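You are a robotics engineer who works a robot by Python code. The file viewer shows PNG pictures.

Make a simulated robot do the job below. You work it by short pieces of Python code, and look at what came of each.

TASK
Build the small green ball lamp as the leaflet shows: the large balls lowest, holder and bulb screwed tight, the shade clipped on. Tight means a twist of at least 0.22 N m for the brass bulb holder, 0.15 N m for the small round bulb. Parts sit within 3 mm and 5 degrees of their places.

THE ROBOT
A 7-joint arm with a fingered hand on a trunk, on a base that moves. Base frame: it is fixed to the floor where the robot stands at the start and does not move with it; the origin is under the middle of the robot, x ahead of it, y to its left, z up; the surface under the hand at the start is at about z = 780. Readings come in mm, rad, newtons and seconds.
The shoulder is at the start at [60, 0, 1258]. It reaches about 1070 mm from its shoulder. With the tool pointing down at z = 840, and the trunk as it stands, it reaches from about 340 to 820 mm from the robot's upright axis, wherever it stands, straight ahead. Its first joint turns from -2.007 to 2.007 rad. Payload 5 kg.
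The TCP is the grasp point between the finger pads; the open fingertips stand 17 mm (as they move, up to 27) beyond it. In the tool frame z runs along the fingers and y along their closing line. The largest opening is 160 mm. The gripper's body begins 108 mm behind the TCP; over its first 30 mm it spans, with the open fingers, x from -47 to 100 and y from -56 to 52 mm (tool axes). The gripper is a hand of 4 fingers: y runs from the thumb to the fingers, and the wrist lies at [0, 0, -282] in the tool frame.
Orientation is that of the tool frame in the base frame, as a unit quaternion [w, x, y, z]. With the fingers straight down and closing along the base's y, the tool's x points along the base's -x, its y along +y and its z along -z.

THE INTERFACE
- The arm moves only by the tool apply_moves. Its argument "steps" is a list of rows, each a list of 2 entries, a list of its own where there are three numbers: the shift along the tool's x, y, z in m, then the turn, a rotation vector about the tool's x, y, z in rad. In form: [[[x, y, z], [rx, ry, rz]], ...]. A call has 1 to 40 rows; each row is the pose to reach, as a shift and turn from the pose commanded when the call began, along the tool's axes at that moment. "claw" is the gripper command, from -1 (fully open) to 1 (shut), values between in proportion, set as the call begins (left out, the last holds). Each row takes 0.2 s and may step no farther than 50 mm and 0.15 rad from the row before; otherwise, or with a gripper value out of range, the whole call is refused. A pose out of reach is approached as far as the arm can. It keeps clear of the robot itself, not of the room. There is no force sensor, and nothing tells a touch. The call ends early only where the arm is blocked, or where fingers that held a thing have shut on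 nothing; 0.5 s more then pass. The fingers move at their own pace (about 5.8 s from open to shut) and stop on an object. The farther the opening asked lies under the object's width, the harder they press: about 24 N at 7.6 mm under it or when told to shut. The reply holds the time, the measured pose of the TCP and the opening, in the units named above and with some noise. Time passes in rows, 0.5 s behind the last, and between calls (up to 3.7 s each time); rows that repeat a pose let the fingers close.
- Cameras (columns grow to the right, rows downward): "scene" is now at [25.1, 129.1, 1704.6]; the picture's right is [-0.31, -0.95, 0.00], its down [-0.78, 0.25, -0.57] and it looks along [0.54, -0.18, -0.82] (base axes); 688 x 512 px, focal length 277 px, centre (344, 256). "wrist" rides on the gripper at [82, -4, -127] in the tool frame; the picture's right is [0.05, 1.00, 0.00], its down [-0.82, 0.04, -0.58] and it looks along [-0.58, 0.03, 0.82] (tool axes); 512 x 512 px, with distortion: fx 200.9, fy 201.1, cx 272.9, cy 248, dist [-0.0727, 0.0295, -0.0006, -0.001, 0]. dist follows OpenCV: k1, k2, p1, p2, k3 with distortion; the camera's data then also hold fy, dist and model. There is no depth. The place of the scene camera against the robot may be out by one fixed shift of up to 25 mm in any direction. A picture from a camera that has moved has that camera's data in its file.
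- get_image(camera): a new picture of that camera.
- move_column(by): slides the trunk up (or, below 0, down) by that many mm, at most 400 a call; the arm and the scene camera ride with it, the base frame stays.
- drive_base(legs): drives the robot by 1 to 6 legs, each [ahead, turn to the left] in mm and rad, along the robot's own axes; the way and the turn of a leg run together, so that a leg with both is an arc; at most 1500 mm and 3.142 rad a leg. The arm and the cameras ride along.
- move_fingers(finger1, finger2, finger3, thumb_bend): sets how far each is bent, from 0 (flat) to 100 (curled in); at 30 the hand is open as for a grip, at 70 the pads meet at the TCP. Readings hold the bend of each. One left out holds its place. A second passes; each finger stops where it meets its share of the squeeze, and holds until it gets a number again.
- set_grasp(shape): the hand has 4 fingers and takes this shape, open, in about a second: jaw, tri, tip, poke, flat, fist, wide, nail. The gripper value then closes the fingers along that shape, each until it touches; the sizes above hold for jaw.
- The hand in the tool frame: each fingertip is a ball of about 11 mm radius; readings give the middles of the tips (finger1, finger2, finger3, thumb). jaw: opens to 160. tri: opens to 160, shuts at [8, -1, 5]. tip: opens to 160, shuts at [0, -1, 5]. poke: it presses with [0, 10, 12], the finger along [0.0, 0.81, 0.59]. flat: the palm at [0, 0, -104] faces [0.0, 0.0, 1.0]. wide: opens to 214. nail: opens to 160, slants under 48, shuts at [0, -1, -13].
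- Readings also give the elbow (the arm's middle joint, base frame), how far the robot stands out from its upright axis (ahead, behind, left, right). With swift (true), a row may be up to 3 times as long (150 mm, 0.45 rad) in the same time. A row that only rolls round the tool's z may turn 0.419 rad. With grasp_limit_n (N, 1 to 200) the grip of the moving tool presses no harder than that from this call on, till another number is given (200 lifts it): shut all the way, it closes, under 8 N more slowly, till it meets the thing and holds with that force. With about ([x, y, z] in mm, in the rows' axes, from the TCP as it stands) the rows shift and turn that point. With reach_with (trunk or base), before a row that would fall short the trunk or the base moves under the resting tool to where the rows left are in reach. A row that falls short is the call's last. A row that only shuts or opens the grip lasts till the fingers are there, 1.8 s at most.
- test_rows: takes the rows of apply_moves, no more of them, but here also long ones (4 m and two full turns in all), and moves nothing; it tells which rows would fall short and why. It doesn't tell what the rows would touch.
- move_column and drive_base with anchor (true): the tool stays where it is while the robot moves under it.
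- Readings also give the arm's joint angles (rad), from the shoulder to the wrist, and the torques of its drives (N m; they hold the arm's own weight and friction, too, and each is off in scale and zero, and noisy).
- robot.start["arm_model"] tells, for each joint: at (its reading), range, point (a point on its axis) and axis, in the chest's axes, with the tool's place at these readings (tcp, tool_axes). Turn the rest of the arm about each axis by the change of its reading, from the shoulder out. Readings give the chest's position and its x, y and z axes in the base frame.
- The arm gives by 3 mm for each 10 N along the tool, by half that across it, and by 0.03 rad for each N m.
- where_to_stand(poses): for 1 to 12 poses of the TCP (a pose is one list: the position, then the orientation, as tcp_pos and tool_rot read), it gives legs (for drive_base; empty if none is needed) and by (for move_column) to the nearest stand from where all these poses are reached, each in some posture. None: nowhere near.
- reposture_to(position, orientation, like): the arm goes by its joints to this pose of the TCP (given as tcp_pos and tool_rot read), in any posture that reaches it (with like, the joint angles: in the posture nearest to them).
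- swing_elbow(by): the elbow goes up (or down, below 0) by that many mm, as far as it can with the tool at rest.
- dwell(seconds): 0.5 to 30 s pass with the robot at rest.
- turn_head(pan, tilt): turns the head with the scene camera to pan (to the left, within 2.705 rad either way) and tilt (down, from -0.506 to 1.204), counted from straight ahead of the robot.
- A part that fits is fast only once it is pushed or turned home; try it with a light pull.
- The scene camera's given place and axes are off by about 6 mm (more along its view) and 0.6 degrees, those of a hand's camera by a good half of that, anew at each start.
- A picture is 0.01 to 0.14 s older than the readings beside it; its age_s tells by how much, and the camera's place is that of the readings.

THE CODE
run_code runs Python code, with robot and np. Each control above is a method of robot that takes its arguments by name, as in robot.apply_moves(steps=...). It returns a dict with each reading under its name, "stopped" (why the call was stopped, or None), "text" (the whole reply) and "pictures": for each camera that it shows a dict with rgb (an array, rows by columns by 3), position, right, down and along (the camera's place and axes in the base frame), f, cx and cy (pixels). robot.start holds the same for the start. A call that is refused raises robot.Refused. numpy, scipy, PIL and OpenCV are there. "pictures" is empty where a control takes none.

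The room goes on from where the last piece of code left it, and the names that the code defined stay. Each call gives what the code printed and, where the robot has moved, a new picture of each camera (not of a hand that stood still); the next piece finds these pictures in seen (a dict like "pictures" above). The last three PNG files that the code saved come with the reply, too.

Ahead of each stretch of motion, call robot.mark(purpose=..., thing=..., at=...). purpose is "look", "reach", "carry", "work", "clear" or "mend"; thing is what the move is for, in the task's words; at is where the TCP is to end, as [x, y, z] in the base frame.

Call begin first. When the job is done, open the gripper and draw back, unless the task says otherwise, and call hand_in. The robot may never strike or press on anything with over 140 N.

Request:
begin()

```text
The code runs in /workdir/runs/start0.
t: 0.0
tcp_pos: [481.0, -214.2, 1064.6]
tool_rot: [0.0, 0.0, 1.0, 0.0]
finger_gap: 159.8
shape: jaw
bend: [30.0, 30.0, 30.0, 30.0]
fingertips: [[30.3, 90.0, 6.9], [0.3, 89.8, 6.1], [-30.0, 90.5, 6.6], [0.3, -92.5, 4.3]]
joint angles: [0.241, 0.37, -0.267, 2.026, -0.094, 0.887, -2.395]
joint torques: [-1.16, -15.3, -2.11, -8.51, 0.05, 0.13, 0.02]
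elbow: [228.9, -48.7, 1606.1]
trunk travel left (down, up): [-867.0, 123.0]
robot x, y, heading: [-0.3, 3.3, -0.001]
stands out: [547.0, 302.0, 345.0, 345.0]
chest position: [0.1, -0.1, 1257.3]
chest axes: [[1.0, 0.0, 0.0], [0.0, 1.0, 0.0], [0.0, 0.0, 1.0]]
head pan, tilt: [-0.312, 0.965]
at 0 s; pictures: scene, wrist
```

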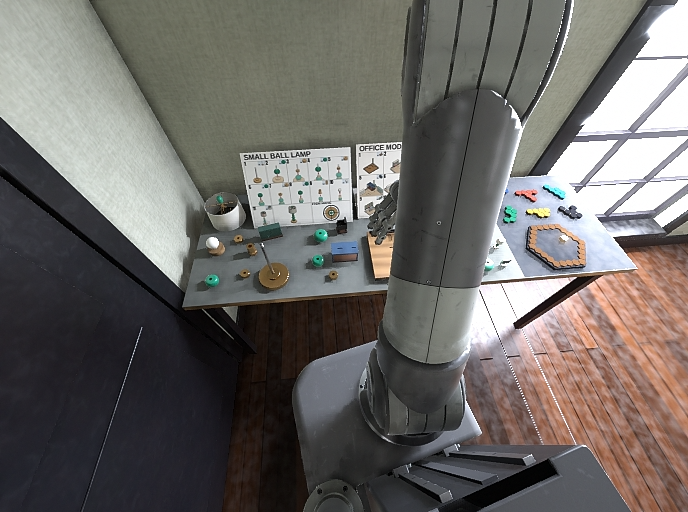

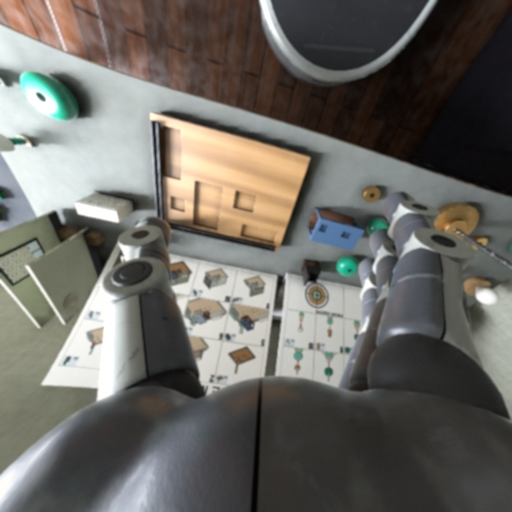

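```python
from PIL import Image
import cv2, json
print({k:v for k,v in robot.start.items() if k not in('pictures','text')})
p=robot.start['pictures']
for k in p: print(k,{a:b for a,b in p[k].items() if a!='rgb'})
def crop(pic,box,s,name):
    rgb=pic['rgb'] if isinstance(pic,dict) else pic
    im=Image.fromarray(rgb).crop(box); im=im.resize((int(im.width*s),int(im.height*s)),Image.BICUBIC); im.save(name)
crop(p['scene'],(180,130,400,320),5,'a.png')
crop(p['scene'],(235,140,360,235),9,'b.png')
```

```text
{'stopped': None, 't': 0.0, 'tcp_pos': [481.0, -214.2, 1064.6], 'tool_rot': [0.0, 0.0, 1.0, 0.0], 'finger_gap': 159.8, 'shape': 'jaw', 'bend': [30.0, 30.0, 30.0, 30.0], 'fingertips': [[30.3, 90.0, 6.9], [0.3, 89.8, 6.1], [-30.0, 90.5, 6.6], [0.3, -92.5, 4.3]], 'joint angles': [0.241, 0.37, -0.267, 2.026, -0.094, 0.887, -2.395], 'joint torques': [-1.16, -15.3, -2.11, -8.51, 0.05, 0.13, 0.02], 'elbow': [228.9, -48.7, 1606.1], 'trunk travel left (down, up)': [-867.0, 123.0], 'robot x, y, heading': [-0.3, 3.3, -0.001], 'stands out': [547.0, 302.0, 345.0, 345.0], 'chest position': [0.1, -0.1, 1257.3], 'chest axes': [[1.0, 0.0, 0.0], [0.0, 1.0, 0.0], [0.0, 0.0, 1.0]], 'head pan, tilt': [-0.312, 0.965], 'arm_model': {'at': [0.24033, 0.37053, -0.26669, 2.02598, -0.0946, 0.88715, -2.39442], 'range': [[-1.95477, 1.95477], [-0.31416, 2.70526], [-2.56563, 2.56563], [0.03491, 2.56563], [-2.86234, 2.86234], [-2.86234, 2.86234], [-3.00197, 3.00197]], 'point': [[59.9, 0.0, -99.9], [59.9, 0.0, 0.1], [100.8, -10.0, 108.3], [228.0, -51.9, 346.9], [326.8, -111.5, 282.9], [480.1, -214.2, 89.5], [480.1, -214.2, 19.5]], 'axis': [[0.0, 0.0, -1.0], [0.238, 0.9713, 0.0], [0.3516, -0.0862, 0.9322], [0.4681, 0.8785, -0.0954], [0.5735, -0.3842, -0.7236], [0.6354, 0.5884, -0.5], [0.0003, -0.0002, -1.0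]], 'slides': [False, False, False, False, False, False, False], 'tcp': [480.2, -214.2, -192.2], 'tool_axes': [[-1.0, 0.0, -0.0003], [0.0, 1.0, -0.0002], [0.0003, -0.0002, -1.0]]}}
scene {'position': array([  25.1,  129.1, 1704.6]), 'right': array([-0.3076, -0.9515,  0.    ]), 'down': array([-0.7822,  0.2529, -0.5693]), 'along': array([ 0.5417, -0.1752, -0.8221]), 'f': 277.3, 'cx': 344.0, 'cy': 256.0, 'age_s': 0.117}
wrist {'position': array([ 397.1, -216.5, 1193.7]), 'right': array([-5.220e-02,  9.987e-01, -7.000e-04]), 'down': array([0.8155, 0.043 , 0.5771]), 'along': array([ 0.5763,  0.0295, -0.8166]), 'f': 200.9, 'cx': 272.9, 'cy': 248.0, 'fy': 201.1, 'dist': array([-0.0727,  0.0295, -0.0006, -0.001 ,  0.    ]), 'model': 'radial', 'age_s': 0.103}
at 0 s; pictures: a.png, b.png
```

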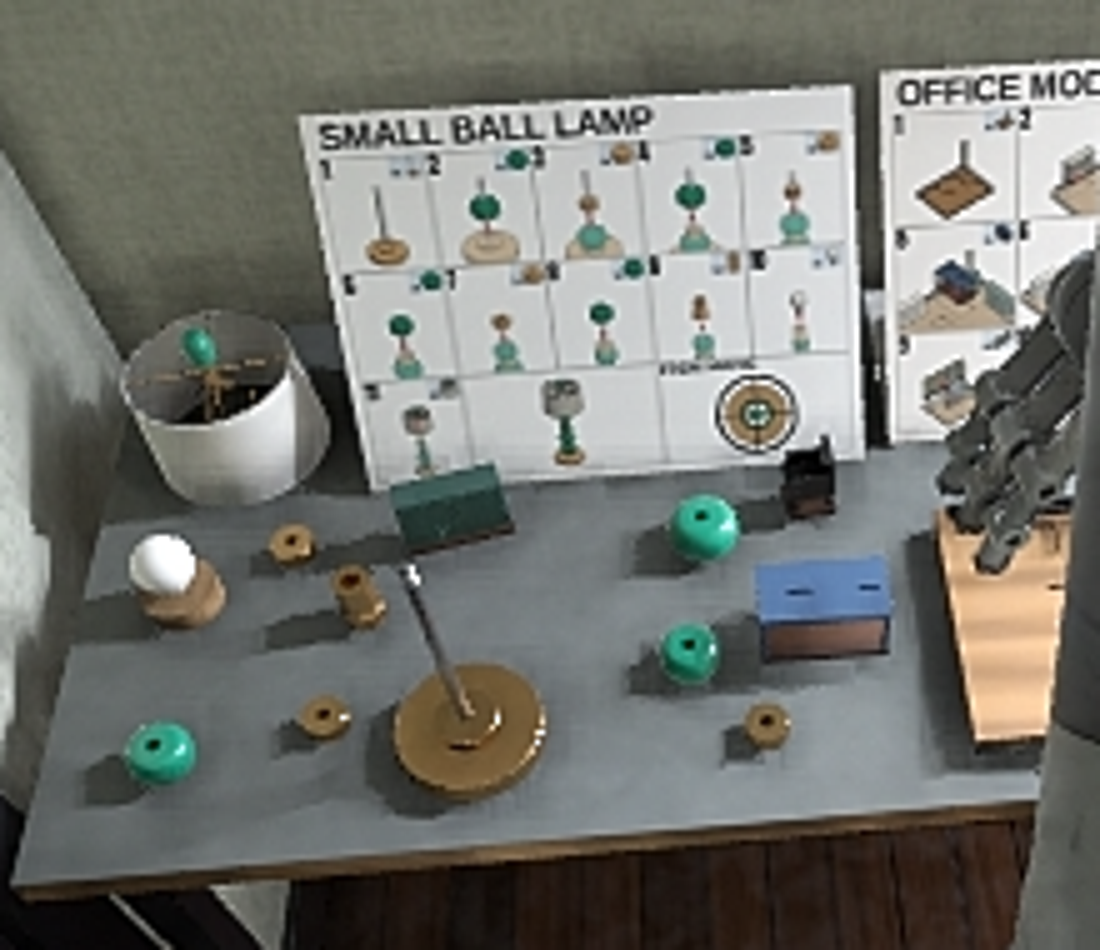

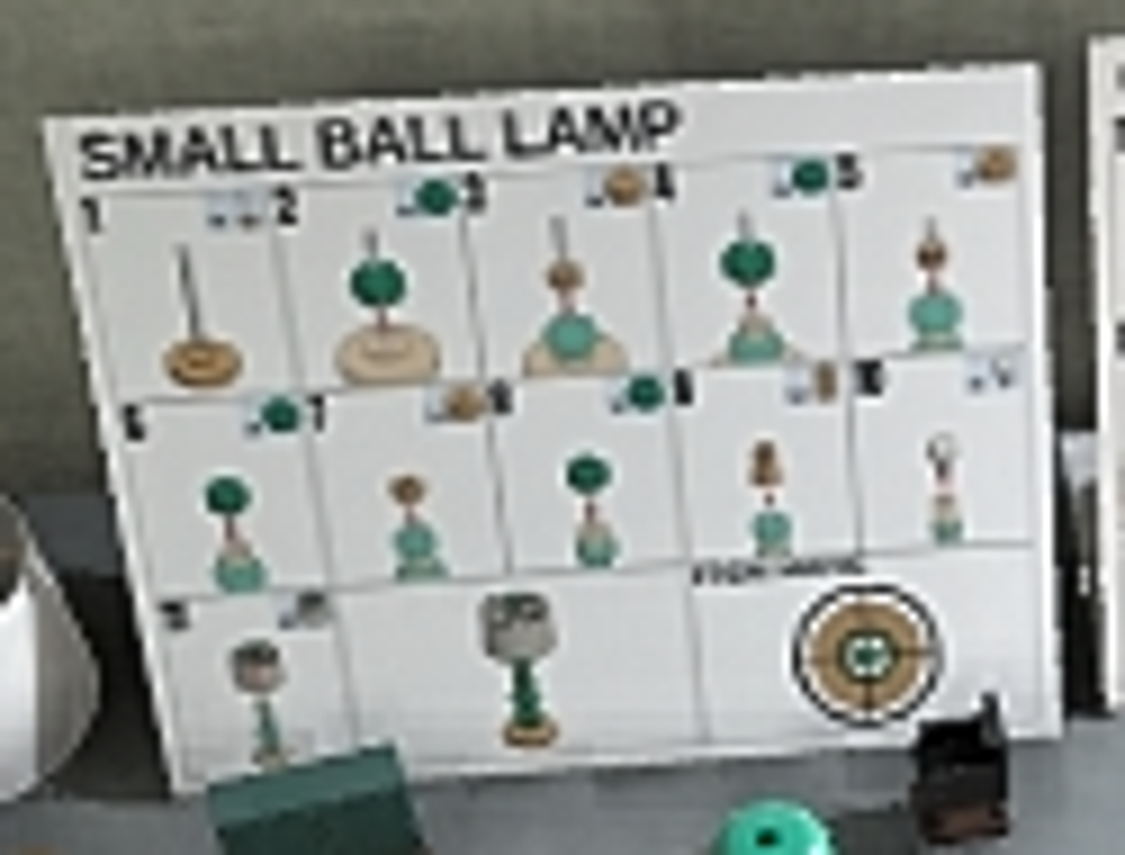

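```python
from scipy.spatial.transform import Rotation as Rot
np.set_printoptions(precision=3,suppress=True,linewidth=150)
def Kof(pic): return np.array([[pic['f'],0,pic['cx']],[0,pic.get('fy',pic['f']),pic['cy']],[0,0,1.]])
def Rof(pic): return np.stack([pic['right'],pic['down'],pic['along']],1)
def ray(pic,u,v):
    if 'dist' in pic:
        xy=cv2.undistortPointsIter(np.array([[[u,v]]],float),Kof(pic),np.array(pic['dist'],float),None,None,(cv2.TERM_CRITERIA_COUNT|cv2.TERM_CRITERIA_EPS,100,1e-9))[0,0]
    else: xy=[(u-pic['cx'])/pic['f'],(v-pic['cy'])/pic['f']]
    d=Rof(pic)@np.array([xy[0],xy[1],1.]); return np.array(pic['position'],float),d/np.linalg.norm(d)
def onz(pic,u,v,z):
    o,d=ray(pic,u,v); return o+d*(z-o[2])/d[2]
def proj(pic,P):
    P=np.atleast_2d(np.array(P,float)); c=(P-pic['position'])@Rof(pic)
    x=c[:,0]/c[:,2];y=c[:,1]/c[:,2]
    if 'dist' in pic:
        k1,k2,p1,p2,k3=pic['dist'];r2=x*x+y*y;f=1+k1*r2+k2*r2*r2+k3*r2**3
        x,y=x*f+2*p1*x*y+p2*(r2+2*x*x),y*f+p1*(r2+2*y*y)+2*p2*x*y
    return np.stack([x*pic['f']+pic['cx'],y*pic.get('fy',pic['f'])+pic['cy']],1)
def tri(obs):
    A=np.zeros((3,3));b=np.zeros(3);rs=[]
    for pic,u,v in obs:
        o,d=ray(pic,u,v);M=np.eye(3)-np.outer(d,d);A+=M;b+=M@o;rs.append((o,M))
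    P=np.linalg.solve(A,b);return P,[round(float(np.linalg.norm(M@(P-o))),2) for o,M in rs]
def avg(cam,n=6):
    ps=[robot.get_image(camera=cam)['pictures'][cam] for i in range(n)]
    q=dict(ps[-1]);q['rgb']=np.mean([p['rgb'].astype(float) for p in ps],0).round().astype(np.uint8)
    for k in('position','right','down','along'): q[k]=np.mean([p[k] for p in ps],0)
    q['sd']=np.std([p['position'] for p in ps],0)
    return q
S0=avg('scene');W0=avg('wrist')
print(S0['position'],S0['sd'],W0['position'],W0['sd'])
for n,(x,y,z) in dict(base=(470,722,800),ballA=(704,527,802),ballB=(690,653,800),ballC=(160,752,800),sp1=(767,727,790),sp2=(324,718,790),sp3=(292,543,790),holder=(365,612,785),bulbst=(188,600,785),shade=(245,440,780),c1=(15,885,780),c2=(1030,800,780),lf1=(372,490,780),lf2=(865,458,780)).items():
    print(n,onz(S0,180+x/5,130+y/5,z))
print(onz(W0,48,95,802),onz(W0,347,266,802),onz(W0,372,193,790),onz(W0,457,218,800))
crop(S0,(180,130,400,320),5,'a.png')
crop(S0,(440,160,660,320),5,'b.png')
crop(W0,(256,150,512,400),4,'c.png')
r=robot.get_image(camera='scene');print(r['text'])
```

```text
[  25.1  129.1 1704.6] [0. 0. 0.] [ 397.1 -216.5 1193.7] [0. 0. 0.]
base [622.061 215.125 800.   ]
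ballA [749.144  -3.292 802.   ]
ballB [631.651  40.123 800.   ]
ballC [667.407 440.231 800.   ]
sp1 [554.312   0.562 790.   ]
sp2 [666.738 322.24  790.   ]
sp3 [848.45  328.304 790.   ]
holder [761.944 280.087 785.   ]
bulbst [818.708 416.461 785.   ]
shade [989.922 358.662 780.   ]
c1 [600.162 551.845 780.   ]
c2 [ 438.94  -169.776  780.   ]
lf1 [895.836 258.136 780.   ]
lf2 [ 798.702 -163.059  780.   ]
[ 396.926 -572.607  802.   ] [720.21   -8.517 802.   ] [530.067  -1.335 790.   ] [570.479 209.412 800.   ]
taken
at 0 s; pictures: a.png, b.png, c.png
```

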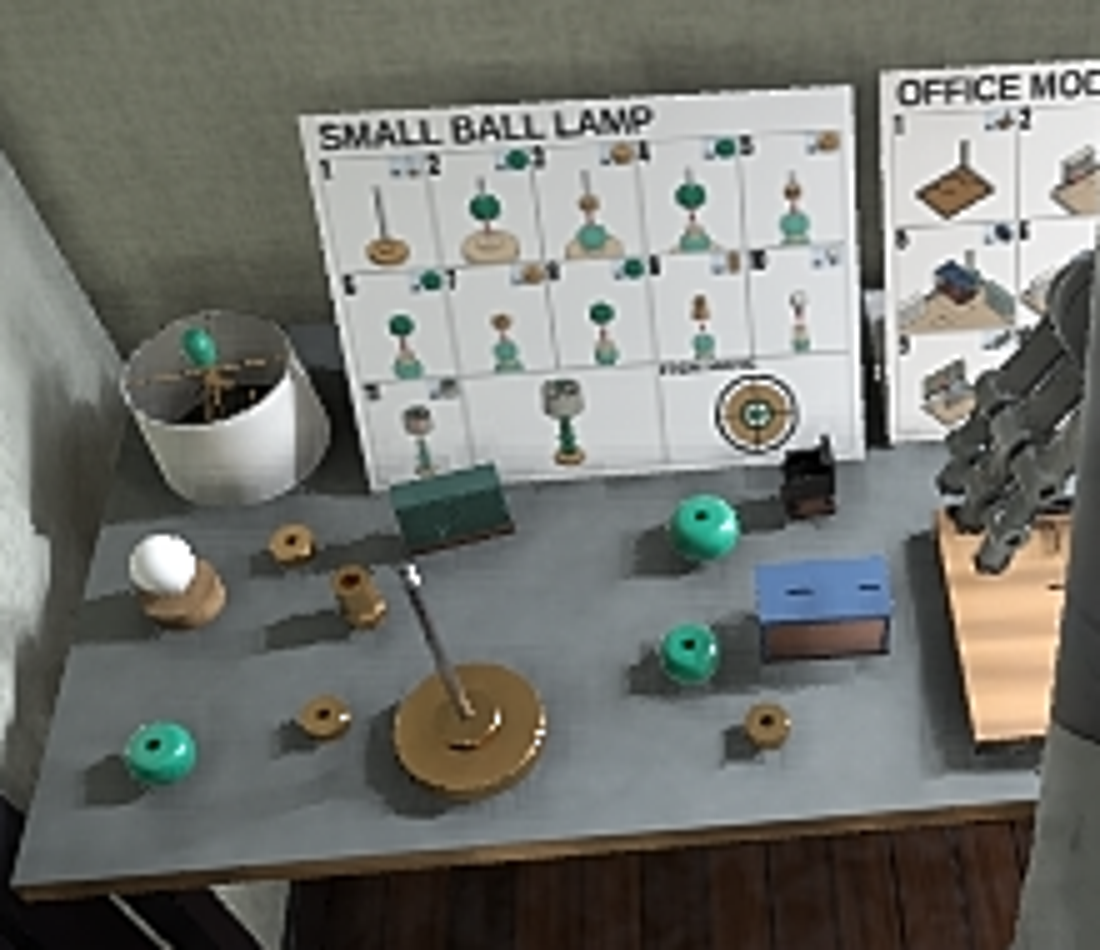

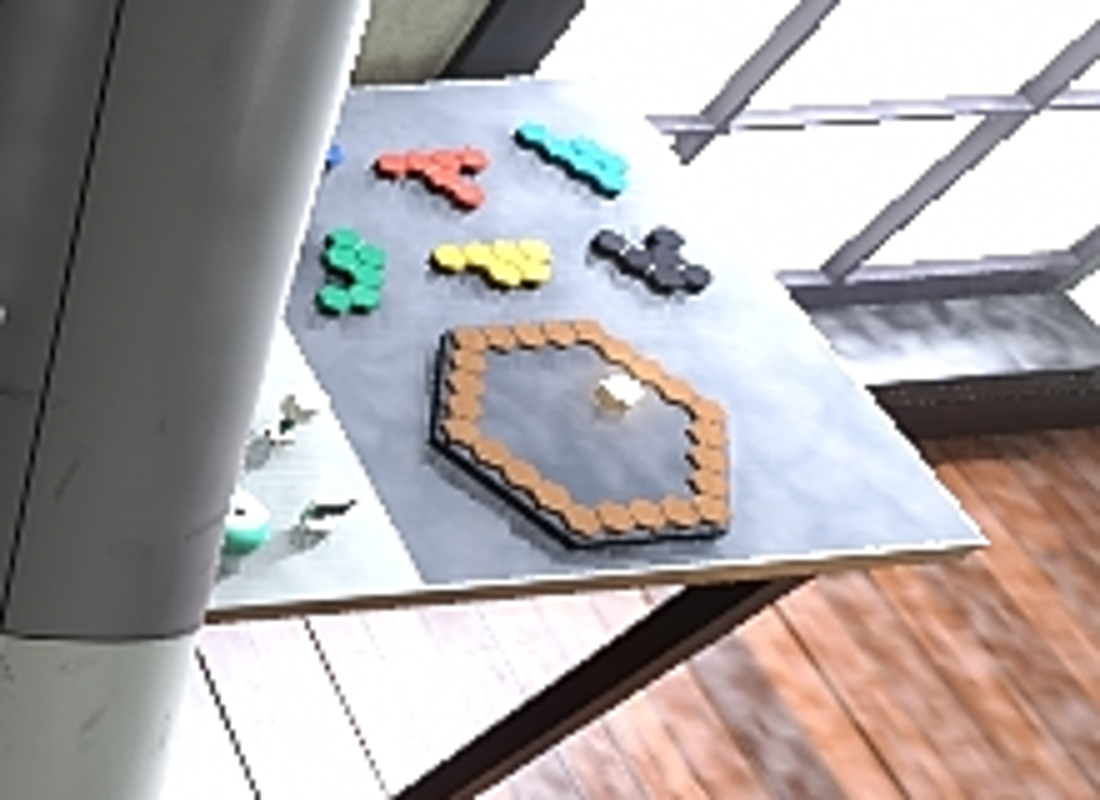

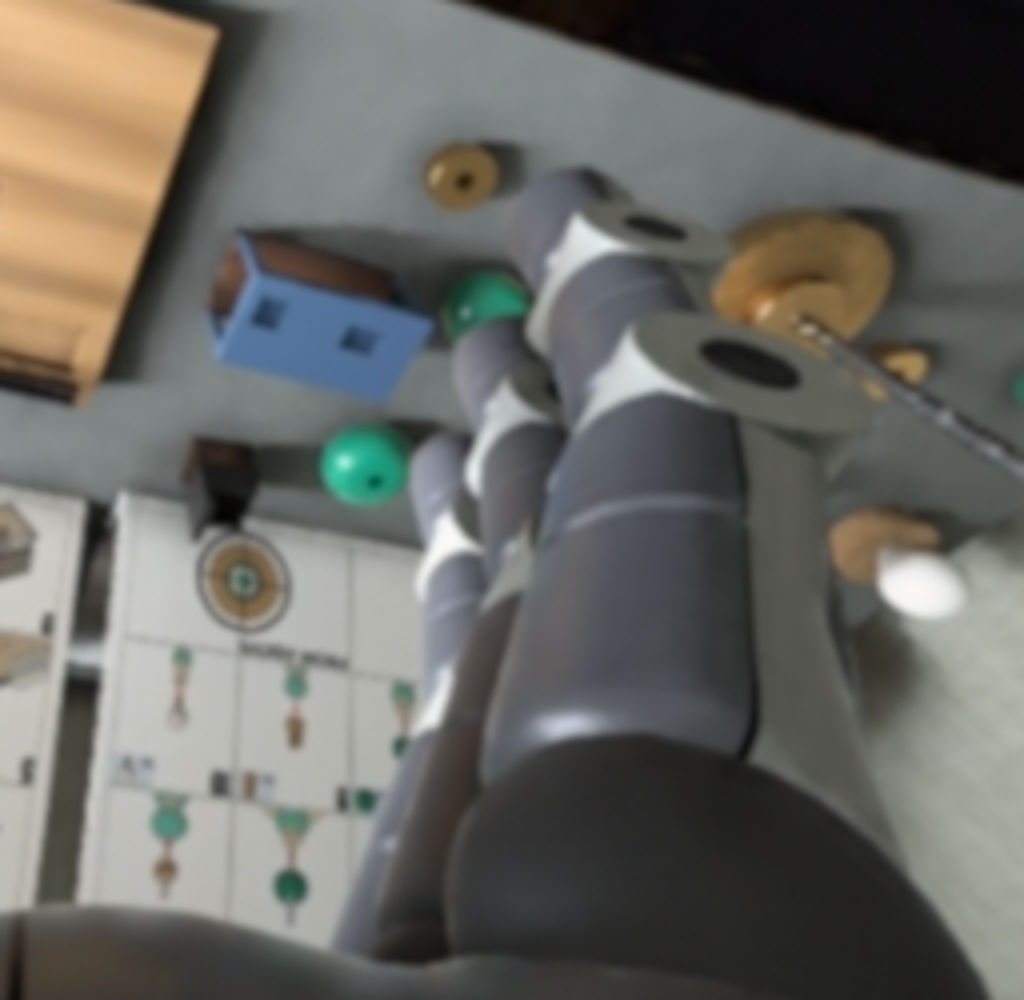

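```python
def virt(pic,target,fov_mm,name,n=700,up=None):
    # virtual pinhole view centred on target
    o=np.array(pic['position']);a=np.array(target,float)-o;D=np.linalg.norm(a);a/=D
    if up is None: up=np.array([0,0,1.]) if abs(a[2])<.97 else np.array([1.,0,0])
    r=np.cross(a,up);r/=np.linalg.norm(r);d=np.cross(a,r)
    f=n*D/fov_mm
    uu,vv=np.meshgrid(np.arange(n)+.5,np.arange(n)+.5)
    P=o+D*(a+((uu-n/2)/f)[...,None]*r+((vv-n/2)/f)[...,None]*d)
    uv=proj(pic,P.reshape(-1,3)).reshape(n,n,2).astype(np.float32)-.5
    im=cv2.remap(pic['rgb'],uv[...,0],uv[...,1],cv2.INTER_CUBIC)
    if name: Image.fromarray(im).save(name)
    return dict(rgb=im,position=o,right=r,down=d,along=a,f=f,cx=n/2,cy=n/2)
v=virt(W0,[397,-572,802],300,'a.png')
v=virt(W0,[720,-8,802],300,'b.png')
v=virt(W0,[560,-520,802],700,'c.png',n=1000)
```

```text
at 0 s; pictures: a.png, b.png, c.png
```

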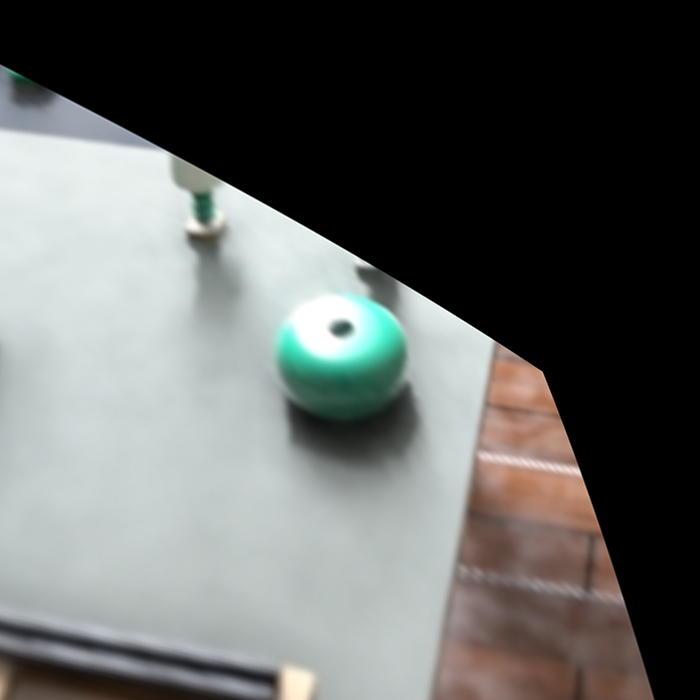

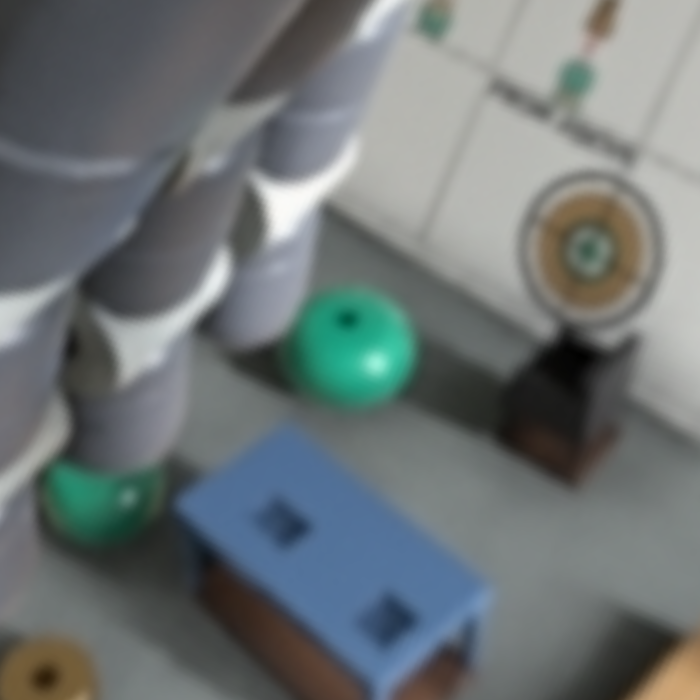

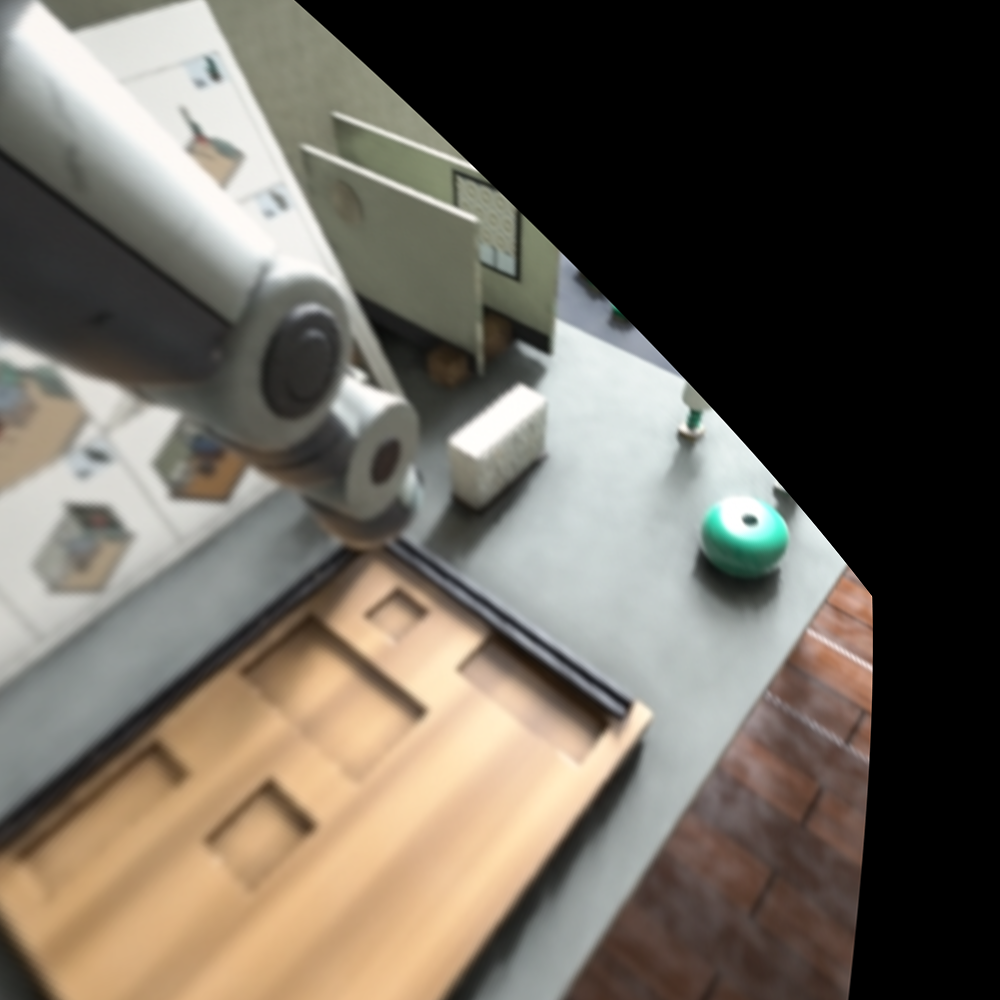

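```python
def tile(vs,name,cols=3):
    ims=[v['rgb'] if isinstance(v,dict) else v for v in vs]
    while len(ims)%cols: ims.append(np.zeros_like(ims[0]))
    Image.fromarray(np.vstack([np.hstack(ims[i:i+cols]) for i in range(0,len(ims),cols)])).save(name)
T=[[749,-3,802],[632,40,800],[667,440,800],[554,0,790],[667,322,790],[848,328,790],[762,280,805],[819,416,825]]
tile([virt(S0,t,100,None,n=400) for t in T]+[virt(W0,[530,-1,790],100,None,n=400)],'a.png')
v=virt(S0,[622,215,900],300,'b.png',n=900)
v=virt(S0,[990,359,860],300,'c.png',n=900)
```

```text
at 0 s; pictures: a.png, b.png, c.png
```

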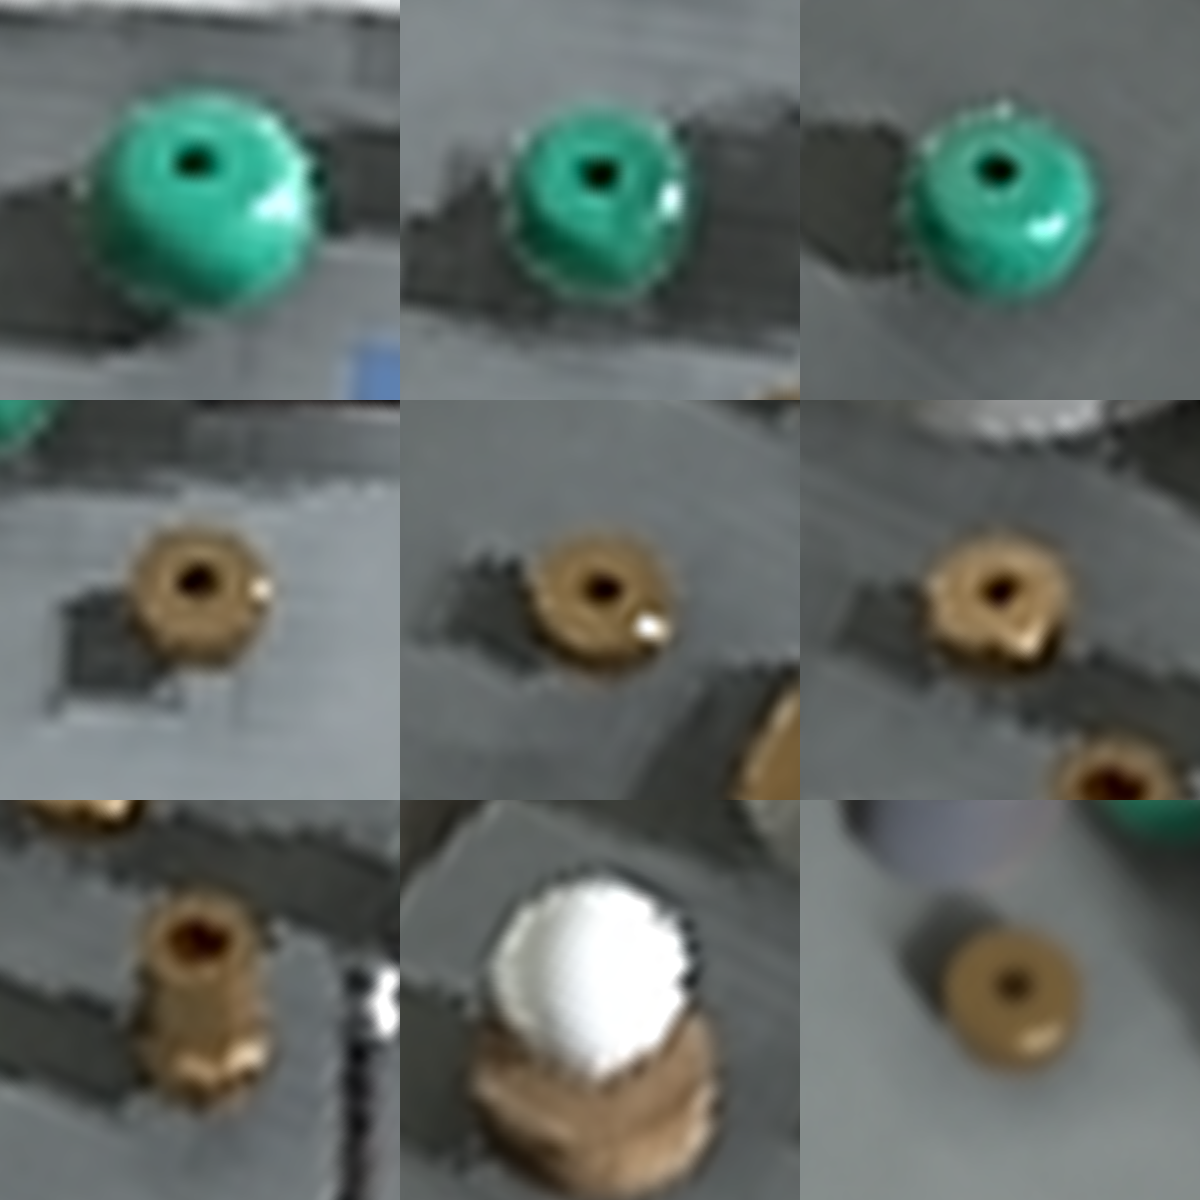

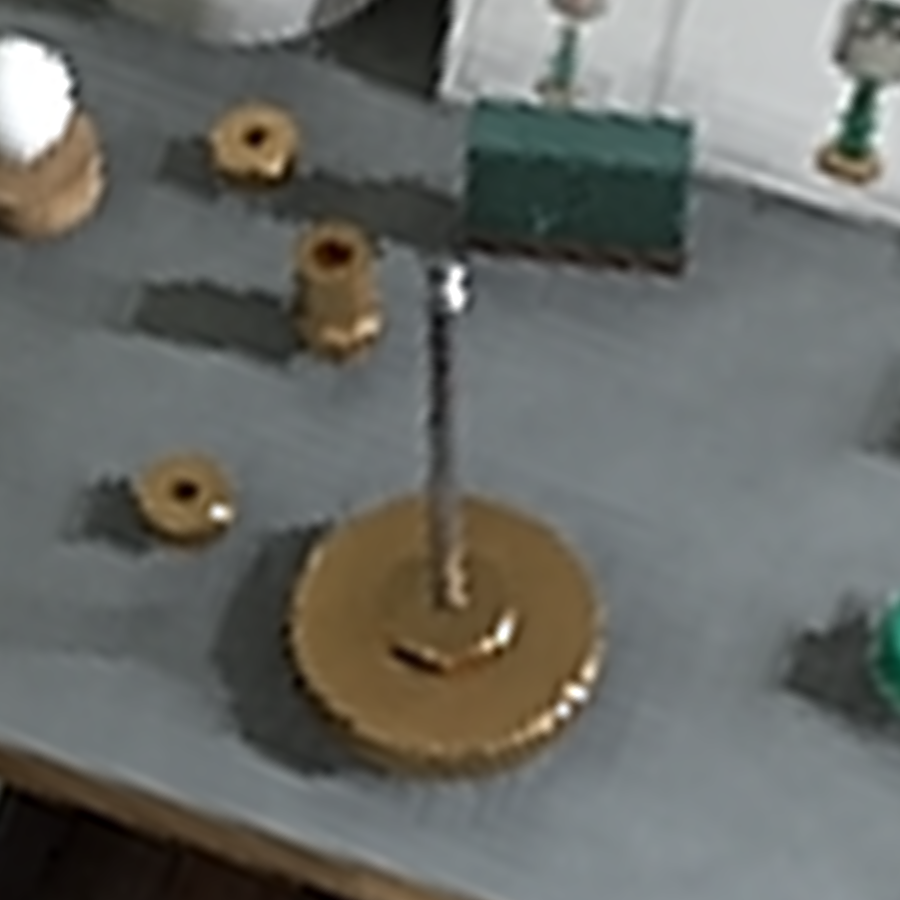

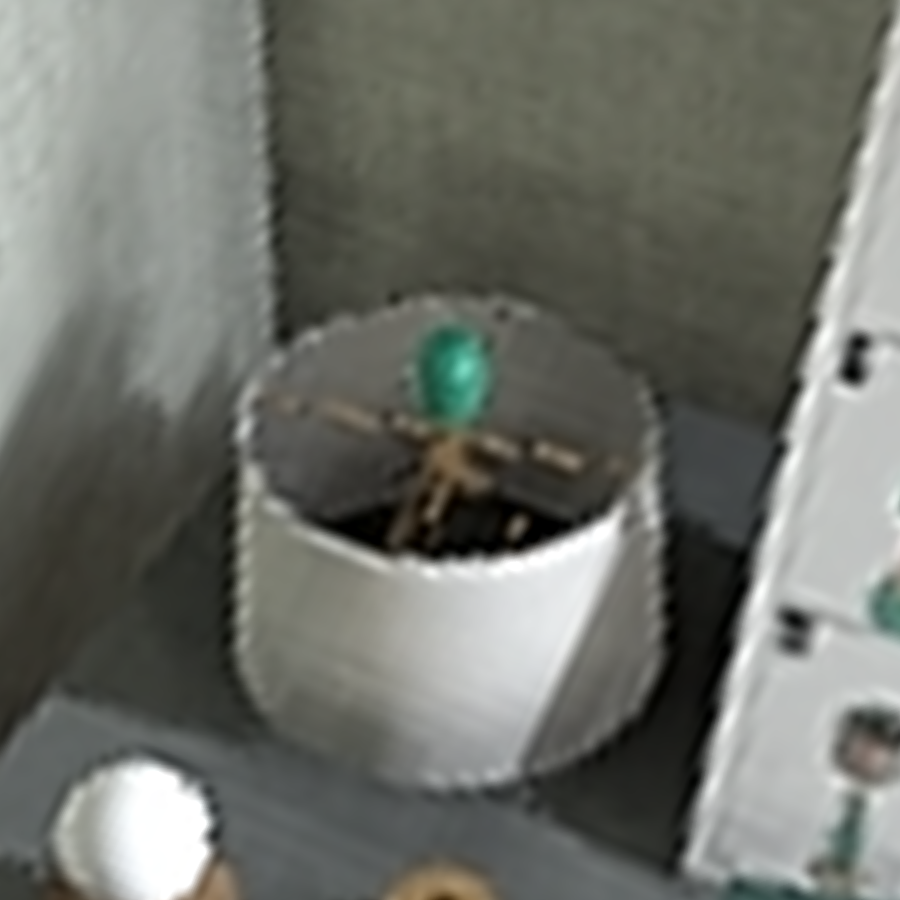

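```python
from scipy.spatial.transform import Slerp
from scipy.interpolate import PchipInterpolator, CubicSpline
from scipy.optimize import least_squares
def q2R(q): return Rot.from_quat([q[1],q[2],q[3],q[0]])
def R2q(R): x,y,z,w=R.as_quat(); return [w,x,y,z]
def ori(h,t):
    # heading h (deg) of tool x (camera side), tilt t (deg): fingers point toward heading
    return Rot.from_euler('z',h,degrees=True)*Rot.from_euler('y',-t,degrees=True)*Rot.from_matrix(np.diag([1.,-1,-1]))
CUR=np.array([480.5,-214.2,1065.0,180.,0.])   # x y z heading tilt  (commanded)
print(R2q(ori(180,0)))
LOG=[]
def plan(wps,v=40,w=0.12,start=None,blend=40,ease=True):
    s=CUR if start is None else np.array(start,float)
    W=np.array([s]+[np.array(p,float) for p in wps])
    def cost(a,b): return max(np.linalg.norm(a[:3]-b[:3])/v,np.radians(np.linalg.norm(a[3:]-b[3:]))/w,1e-6)
    pts=[W[0]]
    for i in range(1,len(W)-1):
        a,b,c=W[i-1],W[i],W[i+1]
        fa=min(.5,blend/max(np.linalg.norm((b-a)[:3]),1e-6));fc=min(.5,blend/max(np.linalg.norm((c-b)[:3]),1e-6))
        p0=b+(a-b)*fa;p1=b+(c-b)*fc
        for t in np.linspace(0,1,12): pts.append((1-t)**2*p0+2*t*(1-t)*b+t*t*p1)
    pts.append(W[-1]);pts=np.array(pts)
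    c=np.r_[0,np.cumsum([cost(pts[i],pts[i+1]) for i in range(len(pts)-1)])]
    L=c[-1]
    n=1
    while True:
        sp=np.minimum(1,np.minimum(np.arange(1,n+1),np.arange(n,0,-1))/3.) if ease else np.ones(n)
        if sp.sum()>=L: break
        n+=1
    ss=np.cumsum(sp)/sp.sum()*L
    return np.array([[np.interp(x,c,pts[:,k]) for k in range(5)] for x in ss])
def rows(P,start=None):
    s=CUR if start is None else np.array(start,float)
    R0=ori(s[3],s[4])
    return [[(R0.inv().apply(p[:3]-s[:3])/1000).tolist(),(R0.inv()*ori(p[3],p[4])).as_rotvec().tolist()] for p in P]
def report(r):
    e=(q2R(r['tool_rot'])*ori(CUR[3],CUR[4]).inv()).as_rotvec()
    print('#',len(LOG)-1,'t',r['t'],'stop',r['stopped'],'cmd',CUR,'err',np.array(r['tcp_pos'])-CUR[:3],'rot',e,'gap',r['finger_gap'])
    print('   q',r['joint angles'],'tq',r['joint torques'])
def run(P,**kw):
    global CUR,last
    for i in range(0,len(P),40):
        ch=P[i:i+40]
        r=robot.apply_moves(steps=rows(ch),**kw);CUR=np.array(ch[-1],float);last=r
        LOG.append(dict(r=r,cmd=CUR.copy()));report(r)
        if r['stopped']: print(r['text']);break
    return r
def go(wps,v=40,w=0.12,blend=40,**kw): return run(plan(wps,v,w,blend=blend),**kw)
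def claw(gap): return float(np.clip(1-gap/80.,-1,1))
AM=robot.start['arm_model']
def fk(q,chest=np.array([0,0,1257.3]),Rc=np.eye(3)):
    R=np.eye(3);t=np.zeros(3);ax=[];pt=[]
    for i in range(7):
        a=np.array(AM['axis'][i]);a=a/np.linalg.norm(a);p=np.array(AM['point'][i])
        ax.append(Rc@R@a);pt.append(Rc@(R@p+t)+chest)
        Ri=Rot.from_rotvec(a*(q[i]-AM['at'][i])).as_matrix()
        t=t+R@(p-Ri@p);R=R@Ri
    return Rc@(R@np.array(AM['tcp'])+t)+chest,Rc@R@np.array(AM['tool_axes']).T,np.array(ax),np.array(pt)
def jac(q,**k):
    p,R,ax,pt=fk(q,**k);return np.vstack([np.cross(ax,p-pt).T/1000,ax.T])
def ik(q,pose,**k):
    q=np.array(q,float);Rt=ori(pose[3],pose[4])
    for it in range(30):
        p,R,_,_=fk(q,**k);e=np.r_[(pose[:3]-p)/1000,(Rt*Rot.from_matrix(R).inv()).as_rotvec()]
        if np.linalg.norm(e)<1e-5:break
        J=jac(q,**k);q+=J.T@np.linalg.solve(J@J.T+1e-4*np.eye(6),e)
    return q,np.linalg.norm(e)
P=plan([[365,-525,900,-55,48]],w=0.14)
print(len(P));q=robot.start['joint angles']
for i,p in enumerate(P):
    q,e=ik(q,p)
    if i%4==0 or i==len(P)-1:print(p,q,round(e,4))
print(robot.test_rows(steps=rows(P))['text'])
```

```text
[np.float64(0.0), np.float64(6.123233995736766e-17), np.float64(1.0), np.float64(0.0)]
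32
[ 479.217 -217.653 1063.167  177.389    0.533] [ 0.236  0.382 -0.278  2.017 -0.094  0.897 -2.36 ] 0.0
[ 465.1   -255.64  1043.     148.667    6.4  ] [ 0.244  0.507 -0.386  1.912 -0.044  1.03  -2.055] 0.0
[ 449.7   -297.08  1021.     117.333   12.8  ] [ 0.337  0.646 -0.467  1.794  0.086  1.194 -1.82 ] 0.0
[ 434.3  -338.52  999.     86.     19.2 ] [ 0.473  0.754 -0.521  1.728  0.279  1.306 -1.615] 0.0
[ 418.9   -379.96   977.      54.667   25.6  ] [ 0.604  0.82  -0.562  1.753  0.556  1.32  -1.427] 0.0
[ 403.5   -421.4    955.      23.333   32.   ] [ 0.696  0.85  -0.587  1.87   0.942  1.239 -1.288] 0.0
[ 388.1  -462.84  933.     -8.     38.4 ] [ 0.727  0.873 -0.583  2.038  1.474  1.123 -1.243] 0.0
[ 372.7   -504.28   911.     -39.333   44.8  ] [ 0.64   0.941 -0.568  2.164  2.161  1.055 -1.247] 0.0
[ 365. -525.  900.  -55.   48.] [ 0.546  1.002 -0.563  2.173  2.546  0.993 -1.204] 0.0
every row is in reach
fingertips at the last pose, as now bent (base frame): [[306.0, -597.0, 918.0], [294.0, -581.0, 896.0], [283.0, -565.0, 874.0], [442.0, -475.0, 898.0]]
at 0 s; pictures: scene, wrist
```

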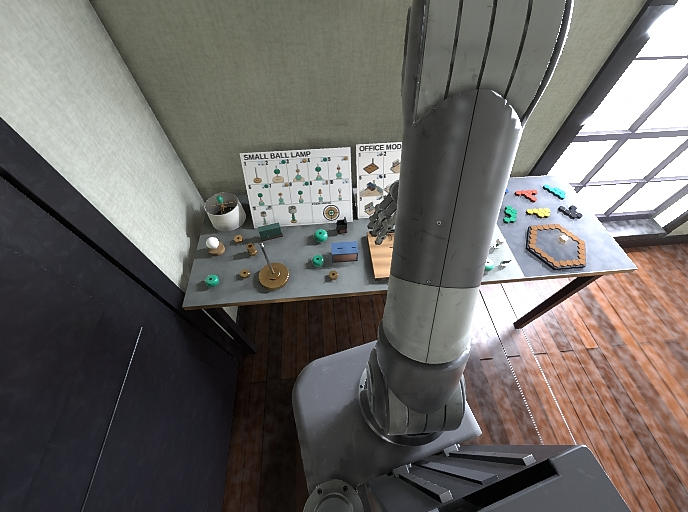

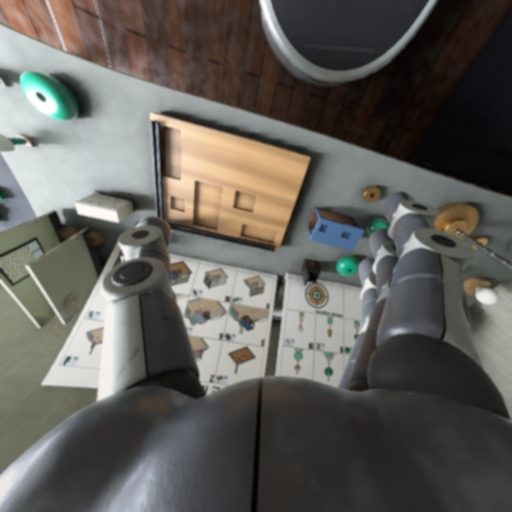

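```python
robot.mark(purpose='reach',thing='first large green ball',at=[397,-572,802])
r=robot.set_grasp(shape='tip');print(r['text'])
sh=np.array([-25,-3,0])
for n,(x,y,z) in dict(ballD_hole=(240,510,820),plant=(312,527,782),minilamp=(283,432,782)).items():
    print(n,onz(S0,440+x/5,160+y/5,z)+sh)
print(onz(W0,40,97,820),onz(W0,28,142,782),onz(W0,3,83,782))
```

```text
t: 0.9
tcp_pos: [481.0, -214.2, 1064.6]
tool_rot: [0.0, 0.0, 1.0, 0.0]
finger_gap: 159.8
shape: tip
bend: [3.0, 30.0, 3.0, 25.0]
fingertips: [[30.0, 121.7, -13.1], [0.3, 89.8, 6.1], [-29.9, 122.5, -13.1], [0.1, -93.0, 3.7]]
joint angles: [0.241, 0.37, -0.267, 2.026, -0.094, 0.887, -2.395]
joint torques: [-0.79, -15.18, -2.62, -8.07, 0.16, 0.1, 0.07]
elbow: [228.9, -48.7, 1606.1]
trunk travel left (down, up): [-867.0, 123.0]
robot x, y, heading: [-0.3, 3.3, -0.001]
stands out: [547.0, 302.0, 345.0, 345.0]
chest position: [0.1, -0.1, 1257.3]
chest axes: [[1.0, 0.0, -0.0001], [0.0, 1.0, 0.0], [0.0001, 0.0, 1.0]]
head pan, tilt: [-0.312, 0.965]
ballD_hole [ 387.094 -577.658  820.   ]
plant [ 372.339 -652.58   782.   ]
minilamp [ 459.456 -687.476  782.   ]
[ 400.562 -569.092  820.   ] [ 469.952 -671.265  782.   ] [ 390.749 -645.478  782.   ]
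at 1 s; pictures: scene, wrist
```

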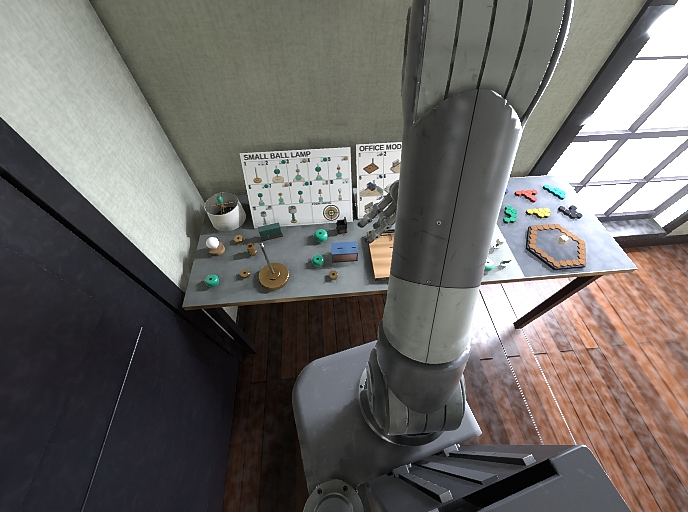

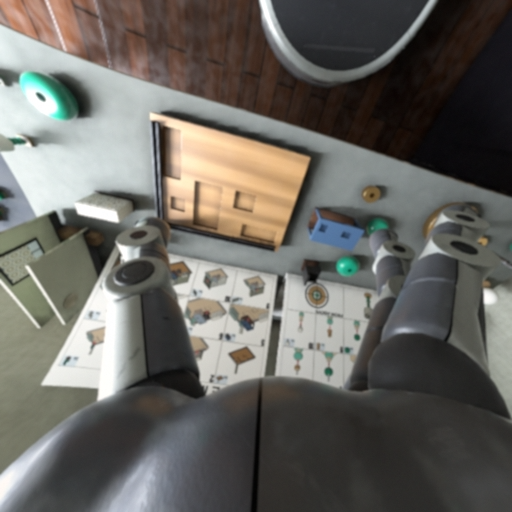

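```python
VW={'W0':dict(W0,r=robot.start,cmd=CUR.copy())};VS={'S0':S0}
def snap(name,n=4,scene=True):
    VW[name]=dict(avg('wrist',n),r=last,cmd=CUR.copy())
    if scene: VS[name]=avg('scene',2)
    w=VW[name];R=q2R(last['tool_rot'])
    print('  snap',name,'cam in tool',R.inv().apply(w['position']-last['tcp_pos']),(R.inv()*Rot.from_matrix(Rof(w))).as_rotvec())
    return w
goal=np.array([378,-560,905,-30,48.])
mid=CUR+(goal-CUR)*0.55
go([mid],w=0.145,claw=claw(90));snap('W1')
go([goal],w=0.145);snap('W2')
print(last['text'])
Image.fromarray(VW['W1']['rgb']).save('a.png')
crop(VW['W2'],(0,0,512,512),2,'b.png')
```

```text
# 0 t 4.7 stop None cmd [ 424.125 -404.39   977.      64.5     26.4  ] err [-0.725 -0.51   1.6  ] rot [ 0.004  0.004 -0.005] gap 91.7
   q [0.656, 0.895, -0.536, 1.585, 0.422, 1.456, -1.536] tq [-0.59, -21.33, -5.0, -6.79, 0.58, 0.76, -0.06]
  snap W1 cam in tool [  81.848   -4.667 -124.762] [-0.492 -0.465  1.467]
# 1 t 8.0 stop None cmd [ 378. -560.  905.  -30.   48.] err [-0.2 -1.2  0.2] rot [ 0.001 -0.001 -0.001] gap 91.7
   q [0.813, 1.023, -0.536, 1.951, 1.902, 1.152, -1.265] tq [-1.78, -19.17, -5.27, -5.28, 0.85, 1.13, 0.02]
  snap W2 cam in tool [  81.279   -6.474 -127.483] [-0.492 -0.466  1.464]
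t: 8.0
tcp_pos: [377.8, -561.2, 905.2]
tool_rot: [0.105, 0.882, -0.237, 0.393]
finger_gap: 91.7
shape: tip
bend: [1.0, 47.0, 1.0, 47.0]
fingertips: [[30.0, 125.7, -14.6], [0.6, 56.2, 6.4], [-30.1, 125.7, -15.3], [0.2, -58.0, 3.9]]
joint angles: [0.813, 1.023, -0.536, 1.951, 1.902, 1.152, -1.265]
joint torques: [-1.78, -19.17, -5.27, -5.28, 0.85, 1.13, 0.02]
elbow: [282.9, -267.9, 1428.8]
joints allow a turn about the tool's z of: [5.585, -2.094]
trunk travel left (down, up): [-867.0, 123.0]
robot x, y, heading: [-0.3, 3.3, -0.001]
stands out: [431.0, 302.0, 345.0, 690.0]
chest position: [-0.4, -0.1, 1258.3]
chest axes: [[1.0, 0.0, 0.0], [0.0, 1.0, 0.0001], [0.0, -0.0001, 1.0]]
head pan, tilt: [-0.312, 0.965]
at 8 s; pictures: scene, wrist, a.png, b.png
```

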